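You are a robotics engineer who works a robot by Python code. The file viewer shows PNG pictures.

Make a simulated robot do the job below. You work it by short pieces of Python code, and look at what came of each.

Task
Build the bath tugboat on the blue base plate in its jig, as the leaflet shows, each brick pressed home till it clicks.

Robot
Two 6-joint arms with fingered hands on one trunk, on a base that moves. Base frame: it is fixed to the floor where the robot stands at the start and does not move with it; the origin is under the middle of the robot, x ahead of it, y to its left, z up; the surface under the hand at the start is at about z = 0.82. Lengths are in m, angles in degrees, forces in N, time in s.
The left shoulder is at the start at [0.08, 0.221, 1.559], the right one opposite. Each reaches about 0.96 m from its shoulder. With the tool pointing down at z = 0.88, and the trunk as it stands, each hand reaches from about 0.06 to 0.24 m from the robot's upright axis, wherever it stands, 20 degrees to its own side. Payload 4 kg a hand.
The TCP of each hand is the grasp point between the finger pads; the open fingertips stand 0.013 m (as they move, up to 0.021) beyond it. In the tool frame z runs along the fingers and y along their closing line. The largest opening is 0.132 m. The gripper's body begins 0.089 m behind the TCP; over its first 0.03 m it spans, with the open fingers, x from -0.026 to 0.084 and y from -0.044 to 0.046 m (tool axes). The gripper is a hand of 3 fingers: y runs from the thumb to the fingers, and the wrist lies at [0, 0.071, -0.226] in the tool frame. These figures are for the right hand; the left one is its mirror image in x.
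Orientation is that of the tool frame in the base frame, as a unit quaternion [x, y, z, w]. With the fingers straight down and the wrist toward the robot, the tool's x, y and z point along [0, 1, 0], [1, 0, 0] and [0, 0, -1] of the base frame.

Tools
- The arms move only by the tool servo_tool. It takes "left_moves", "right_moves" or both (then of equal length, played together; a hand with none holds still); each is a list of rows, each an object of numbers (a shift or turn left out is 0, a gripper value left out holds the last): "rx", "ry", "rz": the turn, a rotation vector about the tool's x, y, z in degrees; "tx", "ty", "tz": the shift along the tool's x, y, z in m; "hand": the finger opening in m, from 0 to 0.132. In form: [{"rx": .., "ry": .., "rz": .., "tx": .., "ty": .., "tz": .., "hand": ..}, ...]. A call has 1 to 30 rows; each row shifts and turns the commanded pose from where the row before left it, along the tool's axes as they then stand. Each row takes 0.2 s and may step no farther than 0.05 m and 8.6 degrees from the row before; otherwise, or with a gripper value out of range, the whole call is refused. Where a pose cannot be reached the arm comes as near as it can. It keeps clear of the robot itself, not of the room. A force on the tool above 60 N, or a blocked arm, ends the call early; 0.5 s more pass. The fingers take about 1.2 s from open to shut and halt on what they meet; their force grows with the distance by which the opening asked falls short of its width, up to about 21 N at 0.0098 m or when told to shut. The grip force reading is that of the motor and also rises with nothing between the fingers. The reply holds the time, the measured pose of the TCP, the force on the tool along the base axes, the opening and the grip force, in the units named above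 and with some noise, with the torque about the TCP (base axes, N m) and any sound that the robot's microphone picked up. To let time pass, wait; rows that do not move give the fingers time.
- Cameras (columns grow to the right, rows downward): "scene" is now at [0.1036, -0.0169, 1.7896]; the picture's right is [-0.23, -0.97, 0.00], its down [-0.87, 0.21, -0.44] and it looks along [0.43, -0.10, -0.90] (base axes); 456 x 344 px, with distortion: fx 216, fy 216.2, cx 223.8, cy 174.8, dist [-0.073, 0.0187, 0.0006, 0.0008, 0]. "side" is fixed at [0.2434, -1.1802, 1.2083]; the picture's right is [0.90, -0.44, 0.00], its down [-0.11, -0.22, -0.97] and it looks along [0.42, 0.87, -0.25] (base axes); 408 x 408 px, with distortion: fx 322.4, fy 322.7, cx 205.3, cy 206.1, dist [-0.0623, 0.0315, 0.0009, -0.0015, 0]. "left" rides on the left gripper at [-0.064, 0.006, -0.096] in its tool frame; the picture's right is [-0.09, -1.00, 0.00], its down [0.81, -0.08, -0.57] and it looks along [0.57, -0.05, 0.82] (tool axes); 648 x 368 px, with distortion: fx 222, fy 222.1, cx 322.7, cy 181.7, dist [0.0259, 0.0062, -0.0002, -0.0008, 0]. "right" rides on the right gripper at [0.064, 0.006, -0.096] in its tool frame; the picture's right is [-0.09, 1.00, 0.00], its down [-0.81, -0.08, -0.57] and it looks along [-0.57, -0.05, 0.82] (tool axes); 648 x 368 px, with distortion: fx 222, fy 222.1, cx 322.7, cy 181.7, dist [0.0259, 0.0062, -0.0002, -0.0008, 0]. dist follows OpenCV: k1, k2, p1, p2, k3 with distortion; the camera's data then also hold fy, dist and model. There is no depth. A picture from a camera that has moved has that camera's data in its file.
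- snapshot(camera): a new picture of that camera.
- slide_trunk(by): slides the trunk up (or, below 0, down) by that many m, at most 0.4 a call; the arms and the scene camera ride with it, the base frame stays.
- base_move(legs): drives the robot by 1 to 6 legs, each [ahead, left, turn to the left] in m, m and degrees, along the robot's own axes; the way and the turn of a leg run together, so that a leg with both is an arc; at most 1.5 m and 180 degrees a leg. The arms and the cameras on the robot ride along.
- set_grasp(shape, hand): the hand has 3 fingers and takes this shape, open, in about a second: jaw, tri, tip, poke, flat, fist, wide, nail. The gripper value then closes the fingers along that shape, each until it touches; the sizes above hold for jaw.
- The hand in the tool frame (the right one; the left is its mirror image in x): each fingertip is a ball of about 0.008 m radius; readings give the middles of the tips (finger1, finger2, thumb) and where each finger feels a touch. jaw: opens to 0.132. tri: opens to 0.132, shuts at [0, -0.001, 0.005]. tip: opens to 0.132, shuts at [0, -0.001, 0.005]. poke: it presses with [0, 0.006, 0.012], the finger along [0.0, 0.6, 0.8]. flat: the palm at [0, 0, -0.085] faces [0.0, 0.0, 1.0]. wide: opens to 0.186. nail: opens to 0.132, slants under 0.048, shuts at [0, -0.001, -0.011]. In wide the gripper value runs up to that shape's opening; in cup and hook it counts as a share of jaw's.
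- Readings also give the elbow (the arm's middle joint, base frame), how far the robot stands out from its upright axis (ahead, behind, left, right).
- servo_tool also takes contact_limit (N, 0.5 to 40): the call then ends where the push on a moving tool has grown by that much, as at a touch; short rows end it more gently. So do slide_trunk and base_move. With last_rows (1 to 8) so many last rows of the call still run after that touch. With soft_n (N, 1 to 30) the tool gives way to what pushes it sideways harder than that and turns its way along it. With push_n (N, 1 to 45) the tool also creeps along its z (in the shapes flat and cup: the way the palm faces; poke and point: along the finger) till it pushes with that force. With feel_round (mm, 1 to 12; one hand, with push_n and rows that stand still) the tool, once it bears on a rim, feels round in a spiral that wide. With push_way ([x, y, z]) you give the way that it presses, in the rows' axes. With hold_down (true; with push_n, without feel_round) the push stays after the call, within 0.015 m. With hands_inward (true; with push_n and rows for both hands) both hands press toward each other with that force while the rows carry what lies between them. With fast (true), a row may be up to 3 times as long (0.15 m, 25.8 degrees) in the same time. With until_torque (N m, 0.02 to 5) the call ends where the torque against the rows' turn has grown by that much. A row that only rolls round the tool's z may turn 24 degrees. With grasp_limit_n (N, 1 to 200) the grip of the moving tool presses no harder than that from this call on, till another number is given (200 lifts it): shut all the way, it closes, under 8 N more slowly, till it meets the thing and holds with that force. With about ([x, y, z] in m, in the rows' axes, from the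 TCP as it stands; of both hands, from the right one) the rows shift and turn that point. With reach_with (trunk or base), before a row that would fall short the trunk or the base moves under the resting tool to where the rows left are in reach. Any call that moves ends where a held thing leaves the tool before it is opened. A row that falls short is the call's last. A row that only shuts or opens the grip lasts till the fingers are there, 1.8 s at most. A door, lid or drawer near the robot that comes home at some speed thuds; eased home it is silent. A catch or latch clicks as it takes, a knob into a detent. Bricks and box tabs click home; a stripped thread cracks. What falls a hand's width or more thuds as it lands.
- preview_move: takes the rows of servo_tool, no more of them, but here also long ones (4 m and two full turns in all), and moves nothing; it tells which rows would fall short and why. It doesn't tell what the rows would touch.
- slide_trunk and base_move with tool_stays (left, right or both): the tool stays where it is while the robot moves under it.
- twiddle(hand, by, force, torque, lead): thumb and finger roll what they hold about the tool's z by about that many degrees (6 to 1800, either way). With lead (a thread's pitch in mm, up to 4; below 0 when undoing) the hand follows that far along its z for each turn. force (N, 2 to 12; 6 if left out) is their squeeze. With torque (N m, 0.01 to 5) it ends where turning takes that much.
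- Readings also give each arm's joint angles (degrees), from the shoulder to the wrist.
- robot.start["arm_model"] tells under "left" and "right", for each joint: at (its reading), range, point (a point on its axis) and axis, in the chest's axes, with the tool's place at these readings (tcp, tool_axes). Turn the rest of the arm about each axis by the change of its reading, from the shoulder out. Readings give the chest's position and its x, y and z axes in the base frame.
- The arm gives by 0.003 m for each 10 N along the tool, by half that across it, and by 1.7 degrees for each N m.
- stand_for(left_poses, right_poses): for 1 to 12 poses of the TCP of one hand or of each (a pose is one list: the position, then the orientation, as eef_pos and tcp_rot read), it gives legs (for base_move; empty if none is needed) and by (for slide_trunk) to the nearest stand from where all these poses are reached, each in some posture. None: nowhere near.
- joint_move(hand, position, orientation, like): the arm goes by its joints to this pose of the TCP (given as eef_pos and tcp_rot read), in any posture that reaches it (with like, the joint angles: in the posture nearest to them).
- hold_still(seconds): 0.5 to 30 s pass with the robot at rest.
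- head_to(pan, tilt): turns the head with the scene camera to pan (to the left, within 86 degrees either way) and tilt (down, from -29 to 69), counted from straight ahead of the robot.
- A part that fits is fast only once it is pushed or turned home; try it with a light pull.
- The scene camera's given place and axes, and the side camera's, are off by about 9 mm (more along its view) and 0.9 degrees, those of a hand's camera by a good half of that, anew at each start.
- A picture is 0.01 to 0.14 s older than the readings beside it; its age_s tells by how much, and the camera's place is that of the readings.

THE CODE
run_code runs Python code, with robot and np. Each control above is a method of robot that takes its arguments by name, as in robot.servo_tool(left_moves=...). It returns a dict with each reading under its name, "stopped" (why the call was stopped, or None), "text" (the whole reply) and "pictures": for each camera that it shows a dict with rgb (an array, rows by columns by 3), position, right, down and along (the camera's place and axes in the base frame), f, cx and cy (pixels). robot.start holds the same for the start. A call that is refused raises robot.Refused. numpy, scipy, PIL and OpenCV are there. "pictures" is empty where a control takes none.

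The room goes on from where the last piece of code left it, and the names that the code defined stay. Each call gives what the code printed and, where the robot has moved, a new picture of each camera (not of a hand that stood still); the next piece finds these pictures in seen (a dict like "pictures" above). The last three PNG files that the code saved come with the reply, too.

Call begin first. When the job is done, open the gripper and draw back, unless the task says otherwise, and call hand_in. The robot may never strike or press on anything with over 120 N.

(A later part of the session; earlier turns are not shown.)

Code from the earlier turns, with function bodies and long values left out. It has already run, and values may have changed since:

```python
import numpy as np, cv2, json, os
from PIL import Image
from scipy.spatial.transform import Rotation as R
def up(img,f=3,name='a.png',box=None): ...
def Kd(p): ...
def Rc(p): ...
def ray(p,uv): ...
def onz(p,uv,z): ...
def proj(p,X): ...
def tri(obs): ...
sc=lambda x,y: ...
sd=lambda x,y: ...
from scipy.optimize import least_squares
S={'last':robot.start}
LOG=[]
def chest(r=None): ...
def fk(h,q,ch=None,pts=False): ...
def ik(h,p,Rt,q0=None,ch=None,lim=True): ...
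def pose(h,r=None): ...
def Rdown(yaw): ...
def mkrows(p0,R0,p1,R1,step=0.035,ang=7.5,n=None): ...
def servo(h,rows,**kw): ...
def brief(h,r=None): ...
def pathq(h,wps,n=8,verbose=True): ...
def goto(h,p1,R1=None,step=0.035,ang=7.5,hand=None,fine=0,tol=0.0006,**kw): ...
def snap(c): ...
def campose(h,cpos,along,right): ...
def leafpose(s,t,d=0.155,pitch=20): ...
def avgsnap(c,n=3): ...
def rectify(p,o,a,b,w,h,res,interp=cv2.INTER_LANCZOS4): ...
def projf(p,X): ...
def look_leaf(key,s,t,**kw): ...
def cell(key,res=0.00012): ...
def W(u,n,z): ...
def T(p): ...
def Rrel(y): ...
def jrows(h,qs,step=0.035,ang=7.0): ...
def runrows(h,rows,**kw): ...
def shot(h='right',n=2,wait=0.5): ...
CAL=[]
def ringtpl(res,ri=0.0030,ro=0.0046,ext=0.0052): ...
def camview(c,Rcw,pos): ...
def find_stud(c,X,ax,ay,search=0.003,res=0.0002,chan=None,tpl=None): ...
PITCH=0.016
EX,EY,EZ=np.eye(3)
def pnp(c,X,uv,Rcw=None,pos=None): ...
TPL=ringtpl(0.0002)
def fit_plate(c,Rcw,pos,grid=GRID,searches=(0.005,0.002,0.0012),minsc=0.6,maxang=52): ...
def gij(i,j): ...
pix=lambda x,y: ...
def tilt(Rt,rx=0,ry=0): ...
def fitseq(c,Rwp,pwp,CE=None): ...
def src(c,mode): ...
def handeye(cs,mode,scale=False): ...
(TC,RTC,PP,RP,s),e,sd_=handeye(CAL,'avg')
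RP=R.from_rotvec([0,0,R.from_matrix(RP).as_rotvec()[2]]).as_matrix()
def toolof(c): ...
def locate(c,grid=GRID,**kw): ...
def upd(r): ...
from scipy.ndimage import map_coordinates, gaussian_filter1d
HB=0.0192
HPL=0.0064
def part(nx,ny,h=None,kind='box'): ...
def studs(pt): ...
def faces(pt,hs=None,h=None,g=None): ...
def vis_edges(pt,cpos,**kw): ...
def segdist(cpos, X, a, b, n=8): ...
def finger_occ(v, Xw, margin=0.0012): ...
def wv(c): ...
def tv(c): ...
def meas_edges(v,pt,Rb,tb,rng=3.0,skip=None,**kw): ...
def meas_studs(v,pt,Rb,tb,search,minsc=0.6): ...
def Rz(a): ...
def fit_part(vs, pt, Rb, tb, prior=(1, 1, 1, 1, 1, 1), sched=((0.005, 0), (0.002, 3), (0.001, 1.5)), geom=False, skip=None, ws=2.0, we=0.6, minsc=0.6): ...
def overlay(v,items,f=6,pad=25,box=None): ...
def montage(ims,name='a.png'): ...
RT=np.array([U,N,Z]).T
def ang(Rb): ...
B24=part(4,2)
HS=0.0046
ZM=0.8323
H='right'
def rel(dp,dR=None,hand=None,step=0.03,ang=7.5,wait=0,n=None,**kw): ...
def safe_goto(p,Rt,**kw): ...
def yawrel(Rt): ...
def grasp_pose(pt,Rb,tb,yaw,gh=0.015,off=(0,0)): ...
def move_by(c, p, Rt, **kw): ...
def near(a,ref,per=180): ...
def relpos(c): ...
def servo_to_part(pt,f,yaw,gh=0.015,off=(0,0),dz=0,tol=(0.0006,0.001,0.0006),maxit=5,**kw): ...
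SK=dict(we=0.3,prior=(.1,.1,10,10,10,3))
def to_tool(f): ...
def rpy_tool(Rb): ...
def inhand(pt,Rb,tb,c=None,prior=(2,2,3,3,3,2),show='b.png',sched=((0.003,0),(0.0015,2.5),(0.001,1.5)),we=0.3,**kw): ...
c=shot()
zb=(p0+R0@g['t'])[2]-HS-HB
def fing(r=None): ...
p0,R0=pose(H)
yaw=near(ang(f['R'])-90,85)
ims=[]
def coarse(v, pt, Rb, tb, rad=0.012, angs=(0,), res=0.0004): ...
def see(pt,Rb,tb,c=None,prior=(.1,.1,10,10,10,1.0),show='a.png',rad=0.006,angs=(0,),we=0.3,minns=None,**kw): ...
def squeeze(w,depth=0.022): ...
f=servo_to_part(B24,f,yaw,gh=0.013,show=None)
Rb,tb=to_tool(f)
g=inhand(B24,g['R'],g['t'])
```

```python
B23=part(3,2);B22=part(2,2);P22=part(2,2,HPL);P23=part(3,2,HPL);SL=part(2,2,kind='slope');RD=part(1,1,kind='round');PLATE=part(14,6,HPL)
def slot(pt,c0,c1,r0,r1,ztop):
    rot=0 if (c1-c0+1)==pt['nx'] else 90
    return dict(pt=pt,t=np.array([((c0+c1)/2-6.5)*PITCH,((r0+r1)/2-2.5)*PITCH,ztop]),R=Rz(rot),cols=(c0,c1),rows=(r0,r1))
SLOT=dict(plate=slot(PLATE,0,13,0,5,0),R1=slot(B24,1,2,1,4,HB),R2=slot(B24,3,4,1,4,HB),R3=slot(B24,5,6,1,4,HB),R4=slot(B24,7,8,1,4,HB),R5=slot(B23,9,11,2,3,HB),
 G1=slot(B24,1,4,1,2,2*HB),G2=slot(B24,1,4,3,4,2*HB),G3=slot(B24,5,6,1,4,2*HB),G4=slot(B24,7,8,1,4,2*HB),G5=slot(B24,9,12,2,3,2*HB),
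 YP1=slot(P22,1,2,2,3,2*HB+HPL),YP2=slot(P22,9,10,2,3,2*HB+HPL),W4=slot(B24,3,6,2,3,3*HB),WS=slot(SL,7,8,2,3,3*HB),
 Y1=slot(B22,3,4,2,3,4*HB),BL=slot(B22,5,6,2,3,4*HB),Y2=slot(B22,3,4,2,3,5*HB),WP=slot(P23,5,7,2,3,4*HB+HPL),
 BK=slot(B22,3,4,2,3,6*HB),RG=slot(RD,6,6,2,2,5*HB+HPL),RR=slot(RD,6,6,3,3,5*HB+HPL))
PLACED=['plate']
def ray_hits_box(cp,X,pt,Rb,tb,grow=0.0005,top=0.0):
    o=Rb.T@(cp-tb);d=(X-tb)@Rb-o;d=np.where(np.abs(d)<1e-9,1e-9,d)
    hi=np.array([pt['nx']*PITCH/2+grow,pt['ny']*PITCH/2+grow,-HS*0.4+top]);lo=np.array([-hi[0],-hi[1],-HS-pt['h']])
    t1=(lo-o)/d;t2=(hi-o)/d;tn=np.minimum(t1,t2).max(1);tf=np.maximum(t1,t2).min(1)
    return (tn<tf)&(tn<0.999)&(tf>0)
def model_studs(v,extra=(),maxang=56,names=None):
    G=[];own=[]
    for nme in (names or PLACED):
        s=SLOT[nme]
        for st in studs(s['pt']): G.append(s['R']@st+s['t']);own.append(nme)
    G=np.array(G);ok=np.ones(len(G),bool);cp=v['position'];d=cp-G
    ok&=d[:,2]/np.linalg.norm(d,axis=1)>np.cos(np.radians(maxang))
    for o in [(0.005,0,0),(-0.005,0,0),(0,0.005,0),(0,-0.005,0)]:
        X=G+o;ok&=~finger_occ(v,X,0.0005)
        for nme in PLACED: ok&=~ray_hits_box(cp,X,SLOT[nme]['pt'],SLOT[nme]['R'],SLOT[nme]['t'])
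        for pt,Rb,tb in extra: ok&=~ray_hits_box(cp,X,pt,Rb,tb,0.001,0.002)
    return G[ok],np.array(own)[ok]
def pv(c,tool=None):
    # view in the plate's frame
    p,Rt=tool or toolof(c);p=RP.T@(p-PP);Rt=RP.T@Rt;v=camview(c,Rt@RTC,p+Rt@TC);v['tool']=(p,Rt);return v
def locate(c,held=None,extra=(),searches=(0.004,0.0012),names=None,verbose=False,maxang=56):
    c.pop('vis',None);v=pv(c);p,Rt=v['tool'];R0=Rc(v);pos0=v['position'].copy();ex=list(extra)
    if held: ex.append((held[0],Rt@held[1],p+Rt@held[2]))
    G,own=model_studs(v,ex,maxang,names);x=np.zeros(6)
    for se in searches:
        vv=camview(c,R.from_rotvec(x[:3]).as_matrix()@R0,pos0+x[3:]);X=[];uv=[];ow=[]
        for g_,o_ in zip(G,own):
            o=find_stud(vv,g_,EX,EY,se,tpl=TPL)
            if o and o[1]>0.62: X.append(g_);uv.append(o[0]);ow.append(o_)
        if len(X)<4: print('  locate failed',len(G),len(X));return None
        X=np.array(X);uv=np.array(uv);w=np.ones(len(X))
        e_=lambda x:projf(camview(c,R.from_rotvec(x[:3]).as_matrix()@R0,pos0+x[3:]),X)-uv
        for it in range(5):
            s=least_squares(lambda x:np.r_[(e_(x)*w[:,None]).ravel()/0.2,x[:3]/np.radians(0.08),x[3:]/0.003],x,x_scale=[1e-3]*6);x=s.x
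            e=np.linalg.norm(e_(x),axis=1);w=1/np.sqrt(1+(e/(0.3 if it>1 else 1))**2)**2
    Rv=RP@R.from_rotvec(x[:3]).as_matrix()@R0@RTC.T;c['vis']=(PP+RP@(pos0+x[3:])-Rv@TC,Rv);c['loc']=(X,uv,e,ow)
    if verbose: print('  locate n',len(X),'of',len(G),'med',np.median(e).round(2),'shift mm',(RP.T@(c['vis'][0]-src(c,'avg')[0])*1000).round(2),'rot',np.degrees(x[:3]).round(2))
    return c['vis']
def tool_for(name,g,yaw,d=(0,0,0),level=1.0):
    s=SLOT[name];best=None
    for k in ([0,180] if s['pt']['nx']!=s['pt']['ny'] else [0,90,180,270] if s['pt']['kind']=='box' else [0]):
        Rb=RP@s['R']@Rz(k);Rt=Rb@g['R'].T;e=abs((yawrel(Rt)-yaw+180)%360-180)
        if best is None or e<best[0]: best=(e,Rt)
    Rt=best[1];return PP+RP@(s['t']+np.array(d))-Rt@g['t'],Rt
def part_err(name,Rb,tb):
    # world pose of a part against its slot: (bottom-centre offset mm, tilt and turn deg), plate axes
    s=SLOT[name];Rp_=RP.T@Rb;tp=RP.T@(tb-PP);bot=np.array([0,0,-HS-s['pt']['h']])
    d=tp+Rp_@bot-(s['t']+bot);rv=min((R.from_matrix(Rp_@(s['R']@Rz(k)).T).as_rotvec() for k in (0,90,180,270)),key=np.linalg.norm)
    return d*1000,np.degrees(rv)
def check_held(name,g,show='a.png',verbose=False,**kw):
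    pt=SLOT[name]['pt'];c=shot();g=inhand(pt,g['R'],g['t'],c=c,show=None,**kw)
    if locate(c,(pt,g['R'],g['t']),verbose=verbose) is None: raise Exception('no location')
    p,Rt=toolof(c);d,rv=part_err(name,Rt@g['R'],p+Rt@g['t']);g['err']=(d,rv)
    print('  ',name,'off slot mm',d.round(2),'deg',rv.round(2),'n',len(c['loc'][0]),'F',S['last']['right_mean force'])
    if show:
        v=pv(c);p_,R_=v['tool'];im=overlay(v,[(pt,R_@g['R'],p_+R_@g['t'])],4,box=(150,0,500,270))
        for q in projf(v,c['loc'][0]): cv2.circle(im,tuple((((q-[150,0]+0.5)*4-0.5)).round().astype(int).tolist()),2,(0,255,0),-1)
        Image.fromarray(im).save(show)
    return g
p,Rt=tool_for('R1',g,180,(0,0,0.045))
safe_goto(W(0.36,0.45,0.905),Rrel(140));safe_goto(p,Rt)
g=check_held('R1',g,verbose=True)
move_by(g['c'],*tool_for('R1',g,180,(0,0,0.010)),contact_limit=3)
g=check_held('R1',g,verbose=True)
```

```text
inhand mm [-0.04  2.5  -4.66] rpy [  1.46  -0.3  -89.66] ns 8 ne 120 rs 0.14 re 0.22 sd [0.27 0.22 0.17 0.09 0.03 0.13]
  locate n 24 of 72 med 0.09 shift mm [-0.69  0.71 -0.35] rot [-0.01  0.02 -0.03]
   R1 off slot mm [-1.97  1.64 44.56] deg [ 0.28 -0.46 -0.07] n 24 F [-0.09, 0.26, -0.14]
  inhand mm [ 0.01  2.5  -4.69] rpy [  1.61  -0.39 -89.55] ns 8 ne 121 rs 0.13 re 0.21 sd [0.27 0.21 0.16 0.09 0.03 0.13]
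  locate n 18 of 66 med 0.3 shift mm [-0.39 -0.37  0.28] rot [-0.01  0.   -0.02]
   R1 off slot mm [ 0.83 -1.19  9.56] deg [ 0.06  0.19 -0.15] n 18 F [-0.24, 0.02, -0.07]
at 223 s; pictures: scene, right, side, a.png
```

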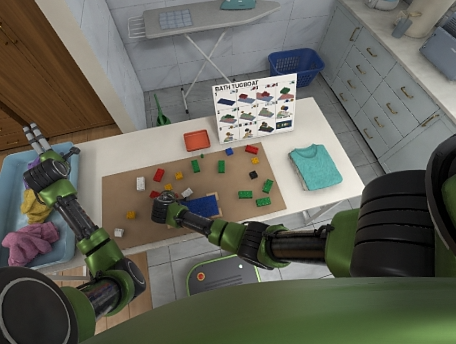

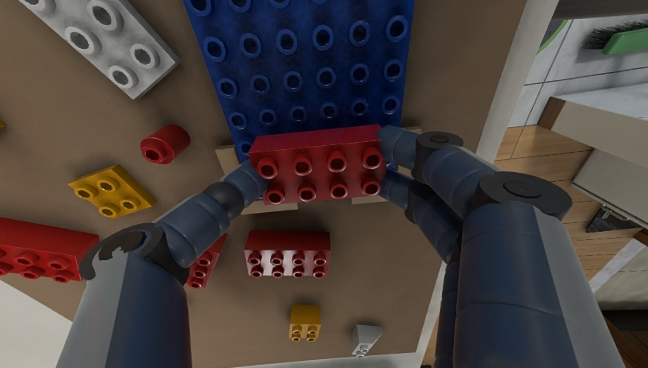

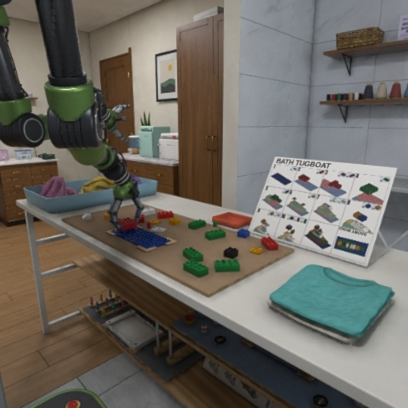

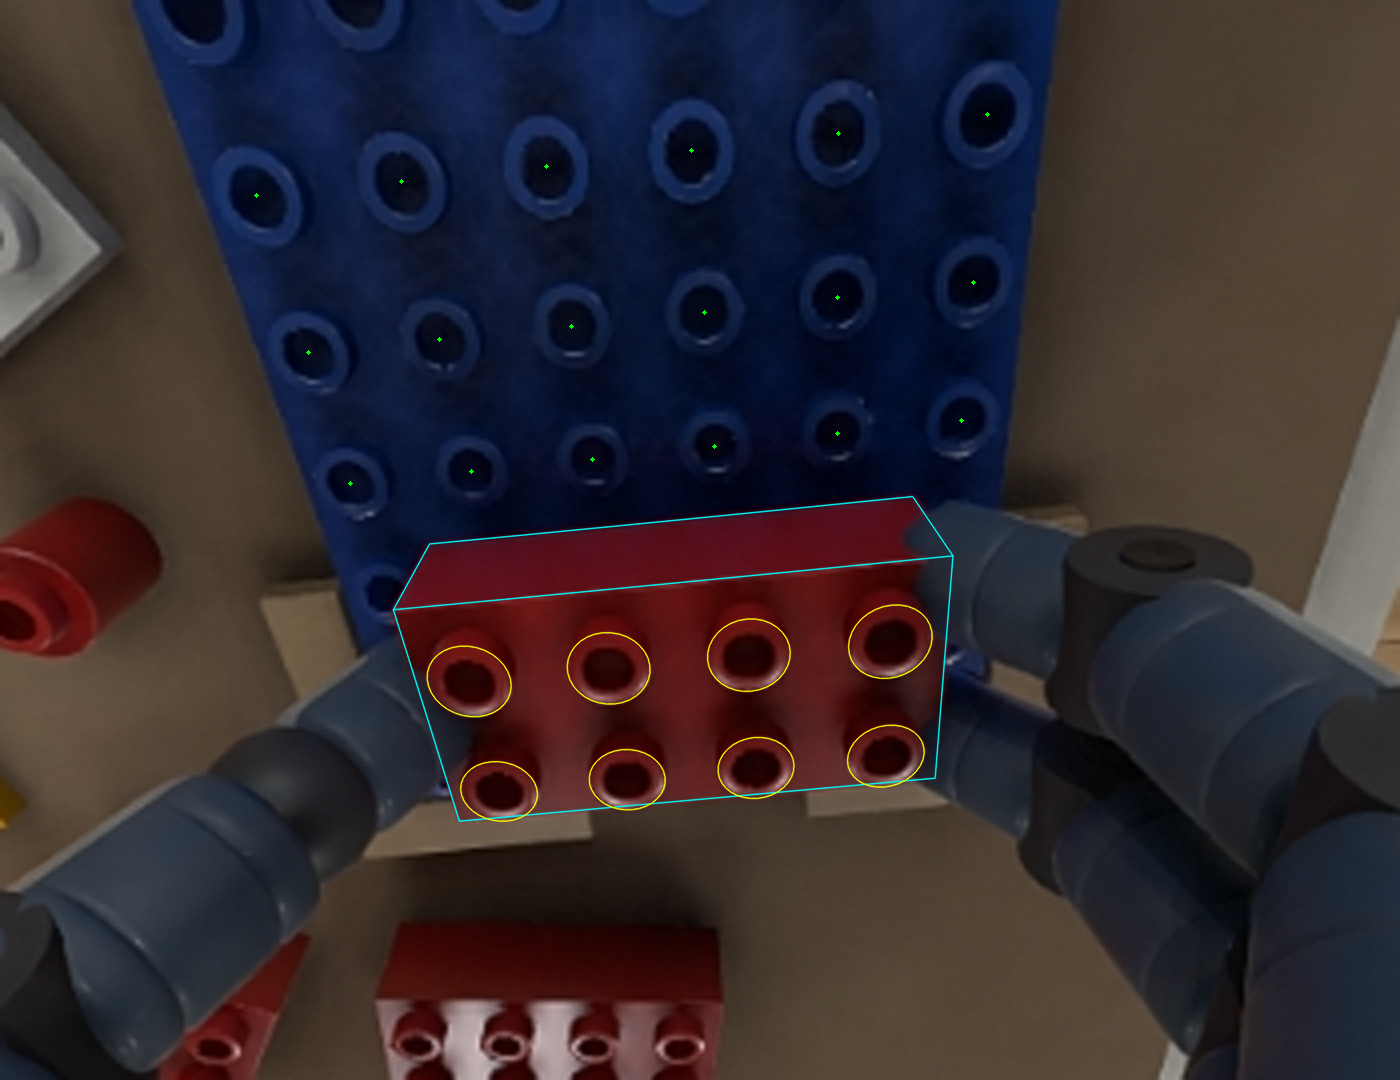

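```python
c=g['c'];X,uv,e,ow=c['loc'];v=pv(c)
print((projf(v,X)-uv).round(2).T)
Rn,pn,e2=pnp(c,X,uv,Rc(v),v['position']);print(e2.round(2).T,np.degrees(R.from_matrix(Rn@Rc(v).T).as_rotvec()),(pn-v['position'])*1000)
for c_ in CAL[10:13]:
    locate(c_,verbose=True)
```

```text
[[-0.19  0.02  0.01 -0.01  0.18  0.22 -0.12 -0.06  0.08 -0.05  0.09  0.2   0.   -0.01  0.07 -0.14 -0.03 -0.11]
 [ 0.12  0.73  0.7   0.56  0.33 -0.13  0.06  0.38  0.26  0.24  0.15 -0.2  -0.38 -0.12 -0.25 -0.36 -0.32 -0.49]]
[[-0.4  -0.07  0.02  0.08  0.32  0.4  -0.26 -0.11  0.1   0.01  0.16  0.27 -0.04 -0.01  0.09 -0.13 -0.07 -0.21]
 [-0.15  0.51  0.52  0.41  0.23 -0.19 -0.03  0.31  0.24  0.25  0.2  -0.11 -0.38 -0.1  -0.2  -0.28 -0.2  -0.34]] [-0.1911  0.6858 -0.0312] [ 1.4117  0.3906 -0.0832]
  locate n 42 of 84 med 0.08 shift mm [-0.33  0.27 -0.1 ] rot [-0.01  0.04 -0.02]
  locate n 59 of 84 med 0.08 shift mm [-0.13  0.43  0.42] rot [-0.   -0.03 -0.01]
  locate n 78 of 84 med 0.08 shift mm [ 0.17 -0.45  0.03] rot [ 0.    0.01 -0.01]
at 223 s; pictures: none, as the robot has not moved
```

```python
res=0.00007
im=rectify(v,np.array([-0.066,0.05,0]),EX,-EY,0.055,0.10,res,cv2.INTER_CUBIC)
im=np.clip(im.astype(float)*2.5,0,255).astype(np.uint8).copy()
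for x_ in X:
    q=((x_[0]+0.066)/res-0.5,(0.05-x_[1])/res-0.5)
    for rr in (0.003,0.0047): cv2.circle(im,(int(q[0]*16),int(q[1]*16)),int(rr/res*16),(255,255,0),1,cv2.LINE_AA,4)
Image.fromarray(np.rot90(im)).save('a.png')
```

```text
at 223 s; pictures: a.png
```

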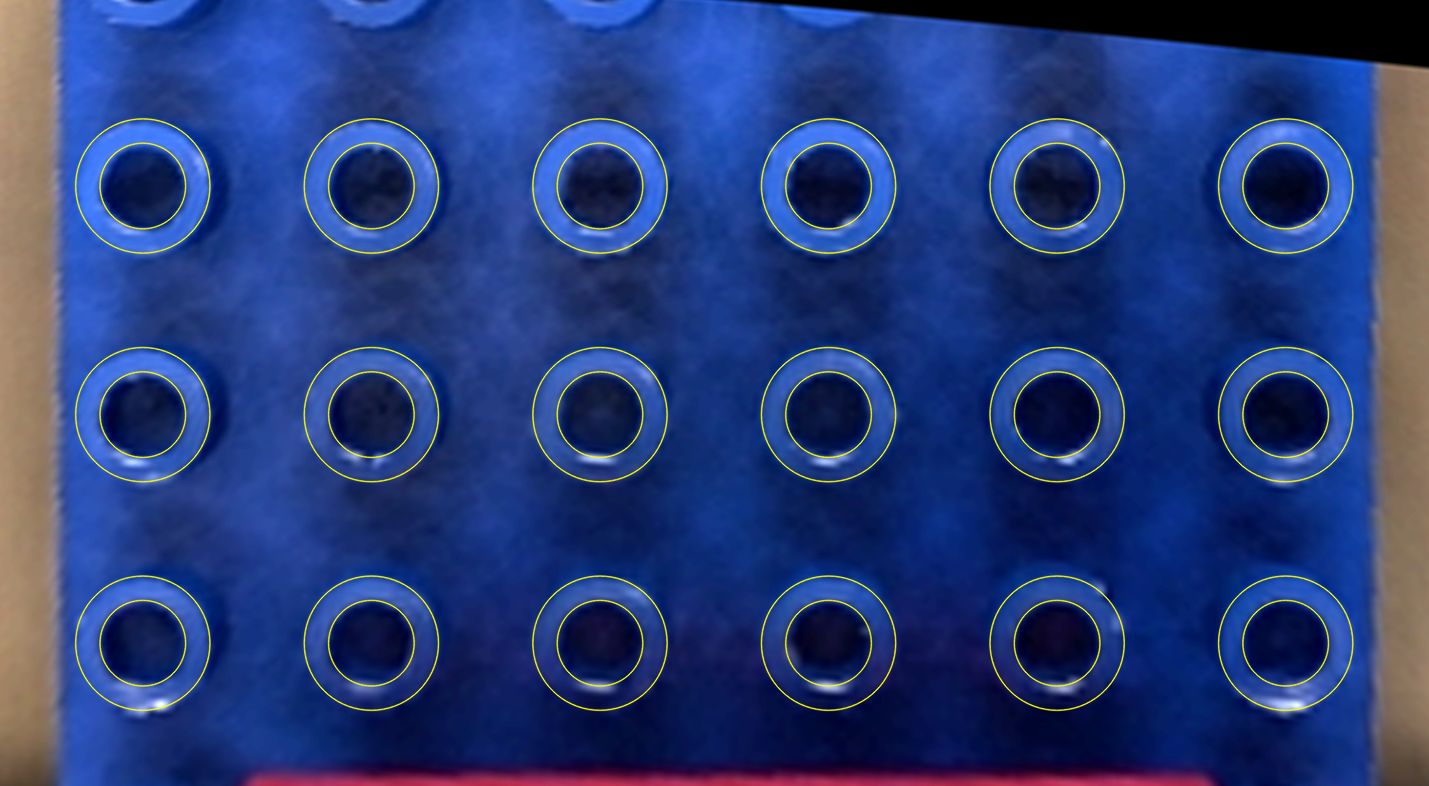

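```python
find_stud0=find_stud
ANG=np.linspace(0,2*np.pi,32,endpoint=False);RR_=np.arange(0.0012,0.0066,0.0001);CS=np.c_[np.cos(ANG),np.sin(ANG)]
def refine_stud(c,X,ax,ay,d):
    d=np.array(d,float)
    for it in range(2):
        pts=X+(d[0]+CS[:,0,None]*RR_)[...,None]*ax+(d[1]+CS[:,1,None]*RR_)[...,None]*ay
        uv=projf(c,pts.reshape(-1,3)).reshape(len(ANG),len(RR_),2).astype(np.float32)
        pr=cv2.remap(c['rgb'].astype(np.float32),uv[...,0],uv[...,1],cv2.INTER_CUBIC)
        mx,mn=pr.max(2),pr.min(2);sat=np.median((mx-mn)/(mx+1))
        ch=mx-0.9*mn if sat>0.4 else pr.mean(2)
        gr=gaussian_filter1d(ch,2.0,axis=1,order=1,mode='nearest');A=[];b=[];w=[]
        for sg,r0,col in ((1,0.0030,2),(-1,0.0047,3)):
            win=np.abs(RR_-r0)<0.0009;idx=np.where(win)[0];gg=sg*gr;m=idx[gg[:,win].argmax(1)];pk=gg[np.arange(len(ANG)),m];ref=np.median(pk) if sg==1 else ref
            for k in range(len(ANG)):
                if m[k] in (idx[0],idx[-1]) or pk[k]<0.15*ref or ref<=0: continue
                a_,b_,c_=gg[k,m[k]-1:m[k]+2];r=RR_[m[k]]+0.0001*0.5*(a_-c_)/(a_-2*b_+c_-1e-9)
                row=[CS[k,0],CS[k,1],0,0];row[col]=1;A.append(row);b.append(r-r0);w.append(min(1,pk[k]/(0.6*ref))*(1 if sg==1 else 0.6))
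        if len(A)<12: return None
        A=np.array(A+[[0,0,1,0],[0,0,0,1]]);b=np.array(b+[0,0]);w0=np.array(w+[0.7,2]);w=w0
        for k in range(5):
            x=np.linalg.lstsq(A*w[:,None],b*w,rcond=None)[0];w=w0/np.sqrt(1+((A@x-b)/0.00015)**2)
        d+=x[:2]
    return d
def find_stud(c,X,ax,ay,search=0.003,res=0.0002,chan=None,tpl=None):
    o=find_stud0(c,X,ax,ay,search,res,chan,tpl)
    if o is None or search>0.0021 or o[1]<0.5: return o
    d=refine_stud(c,X,ax,ay,o[2])
    if d is None or np.linalg.norm(d-o[2])>0.0009: return o
    return projf(c,X+d[0]*ax+d[1]*ay)[0],o[1],d
c=g['c'];old=c['vis'][0];locate(c,(B24,g['R'],g['t']),verbose=True);X,uv,e,ow=c['loc'];print((projf(pv(c),X)-uv).round(2).T,T(c['vis'][0]-old)*1000)
for c_ in CAL[10:14]:
    old=c_['vis'][0];locate(c_,verbose=True);print(T(c_['vis'][0]-old)*1000)
g=inhand(B24,g['R'],g['t'],c=c,show=None);p,Rt=toolof(c);print(part_err('R1',Rt@g['R'],p+Rt@g['t']))
```

```text
locate n 18 of 66 med 0.21 shift mm [-0.32 -0.36  0.51] rot [ 0.    0.   -0.03]
[[-0.07 -0.06  0.26  0.02  0.19  0.2  -0.14 -0.12  0.09  0.04  0.04  0.03 -0.08  0.03  0.09 -0.17 -0.03 -0.07]
 [ 0.04  0.29  0.99  0.17  0.09 -0.02 -0.11  0.21  0.18  0.22  0.2  -0.26 -0.06 -0.02 -0.13 -0.22 -0.23 -0.3 ]] [0.0762 0.0067 0.2334]
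  locate n 42 of 84 med 0.1 shift mm [-0.42  0.27 -0.09] rot [-0.01 -0.02 -0.01]
[-0.0867 -0.0013  0.0086]
  locate n 59 of 84 med 0.09 shift mm [-0.16  0.38  0.45] rot [ 0.03 -0.08 -0.  ]
[-0.0389 -0.045   0.0341]
  locate n 78 of 84 med 0.09 shift mm [ 0.09 -0.5   0.2 ] rot [ 0.03 -0.12 -0.02]
[-0.0817 -0.0516  0.1693]
  locate n 78 of 84 med 0.13 shift mm [-0.6   0.14  0.43] rot [-0.03 -0.06  0.05]
[-0.209  -0.1645  0.2336]
  inhand mm [ 0.1   2.47 -4.84] rpy [  1.48  -0.42 -89.63] ns 8 ne 121 rs 0.07 re 0.16 sd [0.24 0.2  0.14 0.07 0.03 0.11]
(array([ 0.9761, -1.2085,  9.9485]), array([-0.0702,  0.2193, -0.0765]))
at 223 s; pictures: none, as the robot has not moved
```

```python
def home(name,g,yaw,d=(0,0,0.0068),tol=0.35,tolz=0.9,maxit=10,show=None,**kw):
    for it in range(maxit):
        e,rv=g['err'];e=e-np.array(d)*1000
        if np.abs(e[:2]).max()<tol and abs(e[2])<tolz and np.abs(rv).max()<0.45: break
        p,Rt=tool_for(name,g,yaw,d)
        if np.abs(rv).max()<0.25:
            p0,R0=toolof(g['c']);p,Rt=p0-RP@e/1000,R0
        r=move_by(g['c'],p,Rt,contact_limit=4)
        if r['stopped']: brief(H)
        g=check_held(name,g,show=show,**kw)
    return g
def down(dz,lim,n=None,d=(0,0),**kw):
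    p,Rt=pose(H);r=servo(H,mkrows(np.zeros(3),np.eye(3),Rt.T@(RP@np.array([d[0],d[1],-dz])),np.eye(3),n=n or max(1,int(np.ceil(abs(dz)/0.001)))),contact_limit=lim,**kw)
    print('  down',dz,'F',r['right_force'],'z',r['right_eef_pos'][2],'stop' if r['stopped'] else 'free');return r
g=check_held('R1',g,show=None)
g=home('R1',g,180)
down(0.007,3)
g=check_held('R1',g)
```

```text
inhand mm [ 0.12  2.48 -4.86] rpy [  1.45  -0.45 -89.63] ns 8 ne 121 rs 0.07 re 0.16 sd [0.24 0.2  0.14 0.07 0.03 0.11]
   R1 off slot mm [ 0.98 -1.23  9.99] deg [-0.1   0.24 -0.08] n 18 F [-0.14, 0.41, 0.64]
  inhand mm [ 0.1   2.48 -4.83] rpy [  1.43  -0.42 -89.64] ns 8 ne 121 rs 0.07 re 0.17 sd [0.24 0.2  0.14 0.07 0.03 0.11]
   R1 off slot mm [ 0.12 -0.36  7.  ] deg [-0.15  0.17 -0.09] n 18 F [0.08, 0.2, 0.03]
  inhand mm [ 0.11  2.48 -4.84] rpy [  1.39  -0.44 -89.65] ns 8 ne 121 rs 0.08 re 0.17 sd [0.24 0.2  0.14 0.07 0.03 0.11]
   R1 off slot mm [0.16 0.34 6.14] deg [-0.15  0.21 -0.07] n 18 F [0.33, 0.25, 0.19]
  down 0.007 F [-0.7, -0.7, 2.0] z 0.8625 stop
  inhand mm [ 0.3   3.08 -1.16] rpy [  1.31  -0.67 -89.88] ns 8 ne 124 rs 0.08 re 0.18 sd [0.24 0.21 0.14 0.08 0.03 0.12]
   R1 off slot mm [-0.24  0.03  3.19] deg [-0.32  0.5   0.01] n 18 F [-1.34, -0.88, 5.57]
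at 227 s; pictures: scene, right, side, a.png
```

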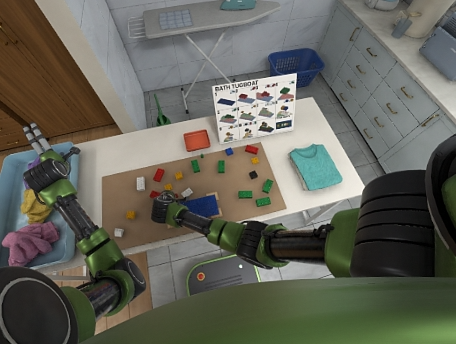

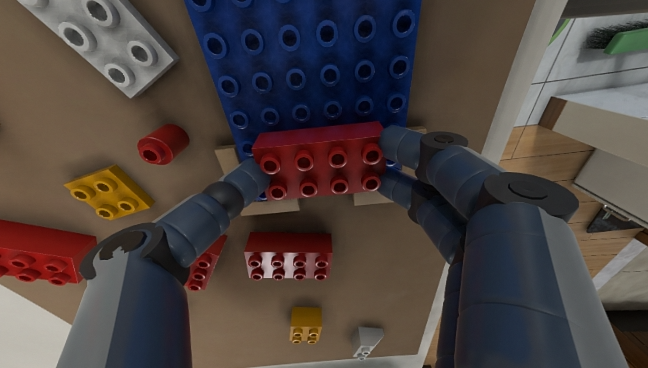

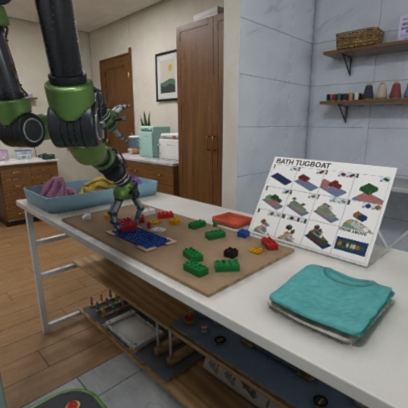

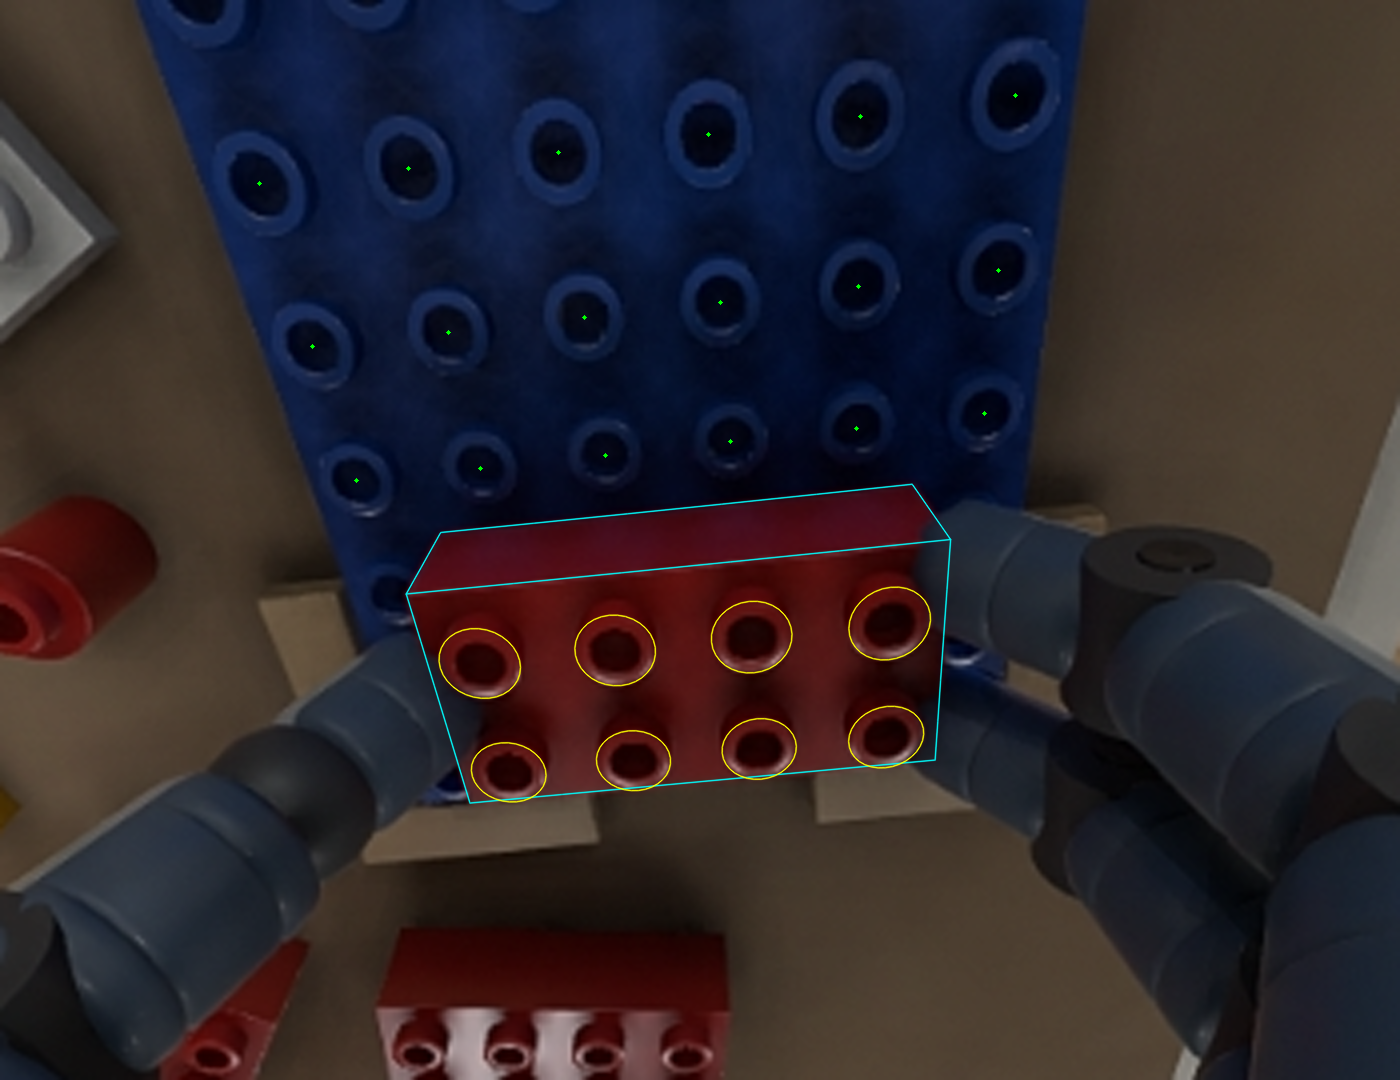

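```python
for r in LOG[-6:]:
    print(r['time'],r['right_eef_pos'],r['stopped']);fing(r)
```

```text
223.8 [0.4708, -0.0948, 0.8638] None
   open 0.0522 gf 21.0 tips y [ 36.1  35.7 -32. ] z [4.8 4.9 3.7] F [-0.6, 0.1, -0.4] touch [[0.0114, 0.0339, 0.0054], [-0.0119, 0.0341, 0.0048], [-0.0003, -0.0291, 0.0037]]
224.3 [0.4707, -0.0947, 0.8639] None
   open 0.0522 gf 21.0 tips y [ 36.1  35.7 -32. ] z [4.8 4.9 3.7] F [0.08, 0.2, 0.03] touch [[0.0121, 0.0341, 0.0051], [-0.0124, 0.0337, 0.0045], [-0.0001, -0.0302, 0.0029]]
224.9 [0.4724, -0.0952, 0.8631] None
   open 0.0522 gf 21.5 tips y [ 36.1  35.7 -32. ] z [4.8 4.9 3.7] F [0.5, -1.3, -0.6] touch [[0.0117, 0.0338, 0.006], [-0.0116, 0.0342, 0.0049], [-0.0007, -0.0293, 0.0033]]
225.4 [0.4726, -0.095, 0.863] None
   open 0.0522 gf 21.3 tips y [ 36.1  35.7 -32. ] z [4.8 4.9 3.7] F [0.33, 0.25, 0.19] touch [[0.0117, 0.0344, 0.0047], [-0.0121, 0.0338, 0.0054], [-0.0005, -0.0304, 0.0032]]
226.9 [0.4714, -0.095, 0.8625] stopped in row 5 (right hand): the force on the tool changed by as much as was asked; the commanded pose now lies on the row's line, as far along as the tool got
   open 0.0528 gf 21.2 tips y [ 36.1  36.4 -32. ] z [4.8 4.7 3.7] F [-0.7, -0.7, 2.0] touch None
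227.4 [0.4728, -0.0942, 0.864] None
   open 0.0534 gf 20.8 tips y [ 37.6  36.4 -32. ] z [5.1 4.7 3.7] F [-1.34, -0.88, 5.57] touch [[0.0119, 0.0353, 0.004], [-0.0121, 0.035, 0.0053], [0.0001, -0.0292, 0.0028]]
at 227 s; pictures: none, as the robot has not moved
```

```python
def sounds(r): return {k:r[k] for k in r if k not in robot.start and k not in('pictures','left_mean force','right_mean force','right_touch') and 'joints allow' not in k}
for F in [12,20]:
    r=servo(H,[{}]*5,push_n=F);print(F,sounds(r),r['right_eef_pos']);fing()
    g=check_held('R1',g,sched=((0.006,0),(0.0015,2.5),(0.001,1.5)))
    if g['err'][0][2]<0.8: break
print(r['text'])
```

```text
12 {} [0.4712, -0.0958, 0.8585]
   open 0.0534 gf 21.4 tips y [ 37.6  36.4 -32. ] z [5.1 4.7 3.7] F [-0.02, -0.66, 7.35] touch [[0.0124, 0.0345, 0.0053], [-0.0124, 0.0353, 0.0042], [-0.0001, -0.0295, 0.0029]]
  inhand mm [ 0.13  3.25 -6.69] rpy [  1.8   -0.6  -89.62] ns 8 ne 125 rs 0.06 re 0.15 sd [0.23 0.2  0.15 0.07 0.03 0.1 ]
   R1 off slot mm [-0.26  0.1   3.19] deg [ 0.09  0.43 -0.14] n 17 F [0.71, 0.05, 6.21]
20 {} [0.472, -0.0943, 0.8545]
   open 0.0535 gf 21.1 tips y [ 37.6  36.4 -29.7] z [5.1 4.7 2.1] F [0.33, -1.46, 13.73] touch None
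  inhand mm [  0.43   4.2  -11.44] rpy [  2.09  -0.45 -89.83] ns 8 ne 118 rs 0.1 re 0.13 sd [0.22 0.2  0.14 0.07 0.03 0.1 ]
   R1 off slot mm [-0.27  0.11  3.79] deg [ 0.54  0.32 -0.11] n 17 F [-0.57, -2.44, 19.85]
time: 230.6
left_eef_pos: [0.5731, 0.2998, 1.2074]
left_tcp_rot: [0.294, 0.678, 0.617, 0.27]
left_force: [0.6, 0.2, 0.0]
left_mean force: [0.12, 0.08, -0.04]
left_torque: [0.03, 0.02, -0.01]
left_opening: 0.1319
left_grip_force: 0.1
left_shape: jaw
left_fingertips: [[-0.0115, 0.0741, 0.0048], [0.0119, 0.0735, 0.0044], [0.0005, -0.0748, 0.0042]]
left_joint angles: [25.4, 5.1, 0.0, 109.9, 0.7, -70.1, -0.6]
left_elbow: [0.177, -0.0756, 1.1893]
right_eef_pos: [0.472, -0.0943, 0.8545]
right_tcp_rot: [0.809, -0.588, -0.007, 0.012]
right_force: [1.5, -0.5, 14.3]
right_mean force: [0.33, -1.46, 13.73]
right_torque: [-0.11, 0.07, -0.05]
right_opening: 0.0535
right_grip_force: 21.1
right_shape: jaw
right_fingertips: [[0.0116, 0.0376, 0.0051], [-0.0123, 0.0364, 0.0047], [-0.0003, -0.0297, 0.0021]]
right_joint angles: [-52.9, 14.8, 0.0, 60.2, -37.1, -56.0, -110.7]
right_elbow: [0.3066, -0.4187, 1.2095]
right joints allow a turn about the tool's z of: [70.0, -40.0]
trunk travel left (down, up): [-0.812, 0.028]
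robot x, y, heading: [0.1177, -0.3573, 18.4]
stands out: [0.665, 0.29, 0.509, 0.32]
chest position: [0.1192, -0.3579, 1.5587]
chest axes: [[0.9495, 0.3138, -0.0005], [-0.3138, 0.9495, -0.0005], [0.0004, 0.0006, 1.0]]
head pan, tilt: [-13.5, 63.4]
at 231 s; pictures: scene, right, side, a.png
```

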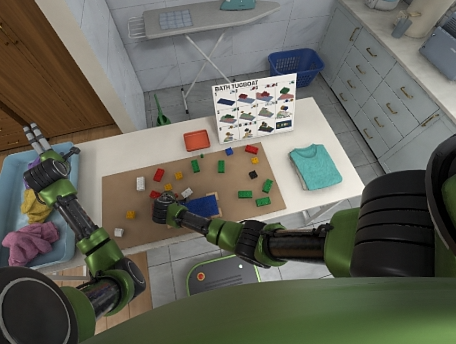

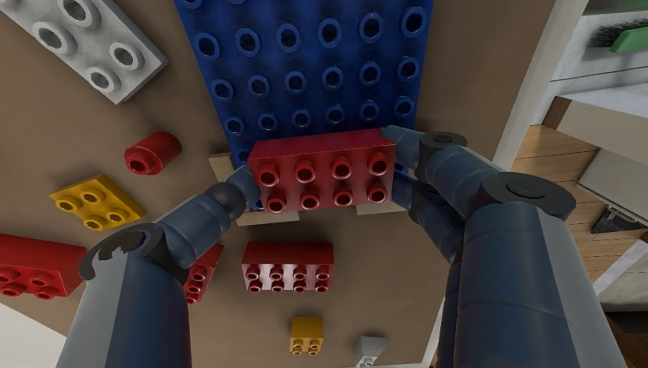

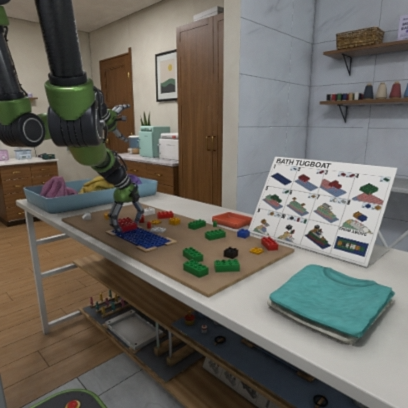

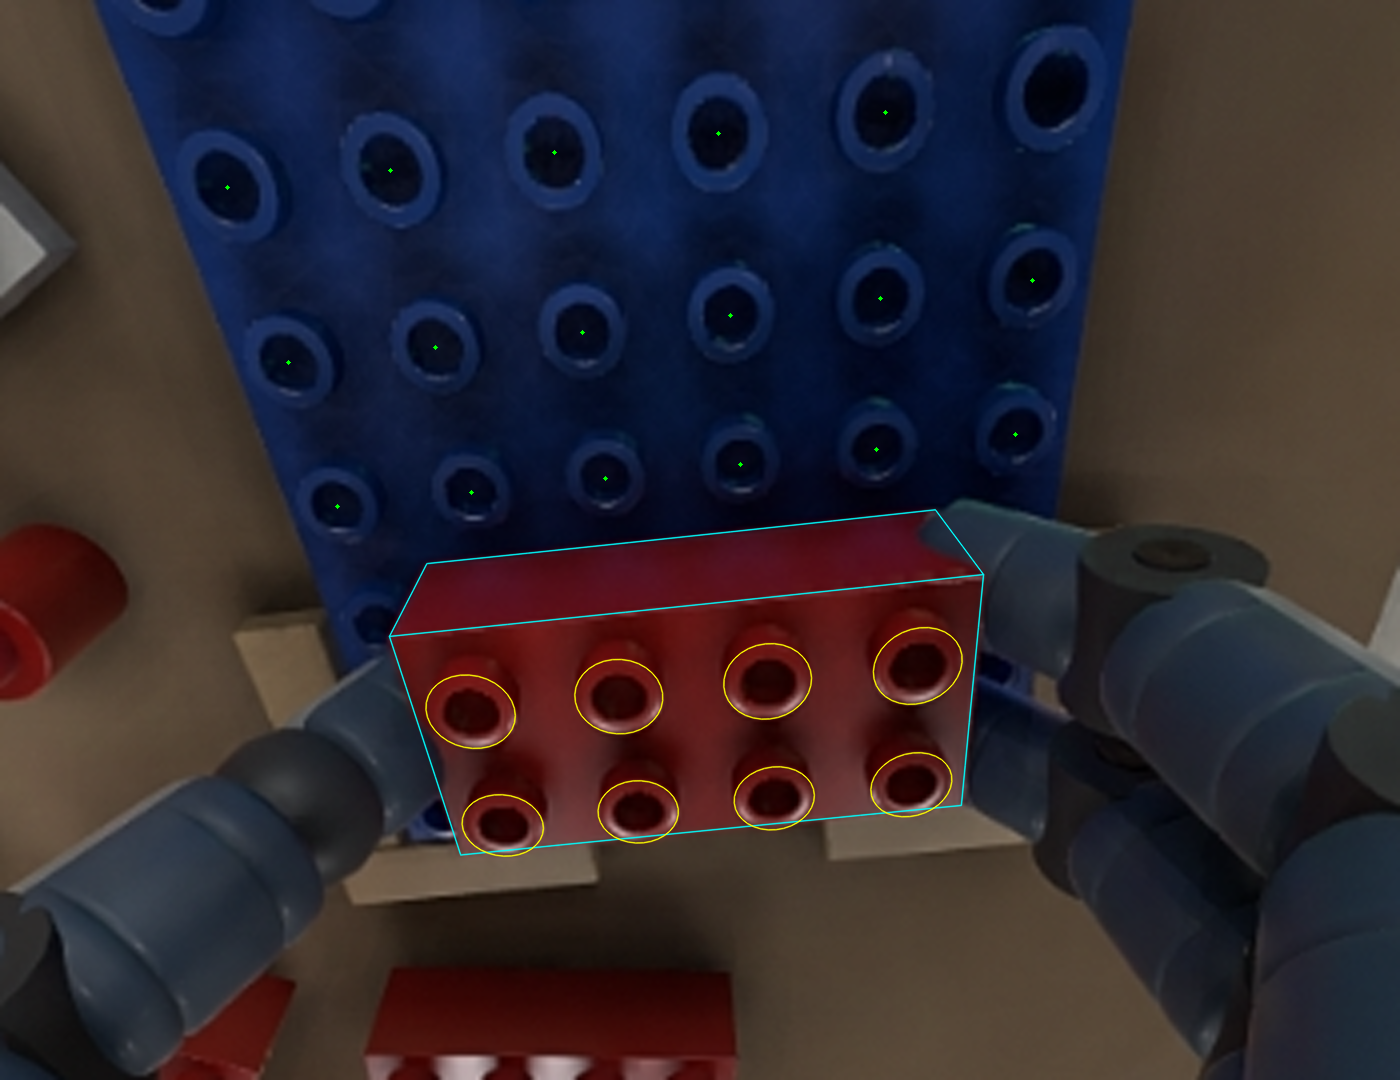

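```python
r=servo(H,[{'tz':-0.002},{'tz':-0.002},{'hand':0.054},{'hand':0.060},{'hand':0.066},{'hand':0.074},{}]);fing();brief(H)
rel([0,0,-0.03],step=0.01)
def look_slot(name,show='a.png',dz=0.002,prior=(3,3,3,3,3,4),c=None,**kw):
    s=SLOT[name];c=c or shot();locate(c,extra=[(s['pt'],s['R'],s['t']+[0,0,dz])] if name not in PLACED else [],names=[n for n in PLACED if n!=name])
    v=pv(c);f=fit_part([v],s['pt'],s['R'],s['t']+[0,0,dz],prior=prior,sched=((0.004,0),(0.0015,2.5),(0.001,1.5)),we=0.3,**kw)
    d,rv=part_err(name,RP@f['R'],PP+RP@f['t']);f['err']=(d,rv);f['c']=c
    print('  ',name,'lies mm',d.round(2),'deg',rv.round(2),'ns',f['ns'],'ne',f['ne'],'rs',round(f['rs'],2),'nloc',len(c['loc'][0]) if 'loc' in c else None)
    if show: montage([overlay(v,[(s['pt'],f['R'],f['t'])],6,45)],show)
    return f
f=look_slot('R1')
```

```text
open 0.0736 gf 0.1 tips y [ 46.3  46.1 -46.2] z [4.8 4.7 4.1] F [-0.56, -1.47, 12.34] touch None
t=233.2 right p=[ 0.4703 -0.0941  0.8525] yaw=-162.2 z=[-0.027 -0.013 -1.   ] F=[-0.3, -0.6, 9.3] T=[-0.01, 0.07, -0.09] open=0.0736 gf=0.1 stop=None | left_mean force: [-0.17, -0.22, -0.21] | right_mean force: [-0.56, -1.47, 12.34] | right joints allow a turn about the tool's z of: [70.0, -40.0]
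   R1 lies mm [-0.93  2.29  4.59] deg [-0.27 -0.04  3.12] ns 8 ne 166 rs 0.09 nloc 18
at 235 s; pictures: scene, right, side, a.png
```

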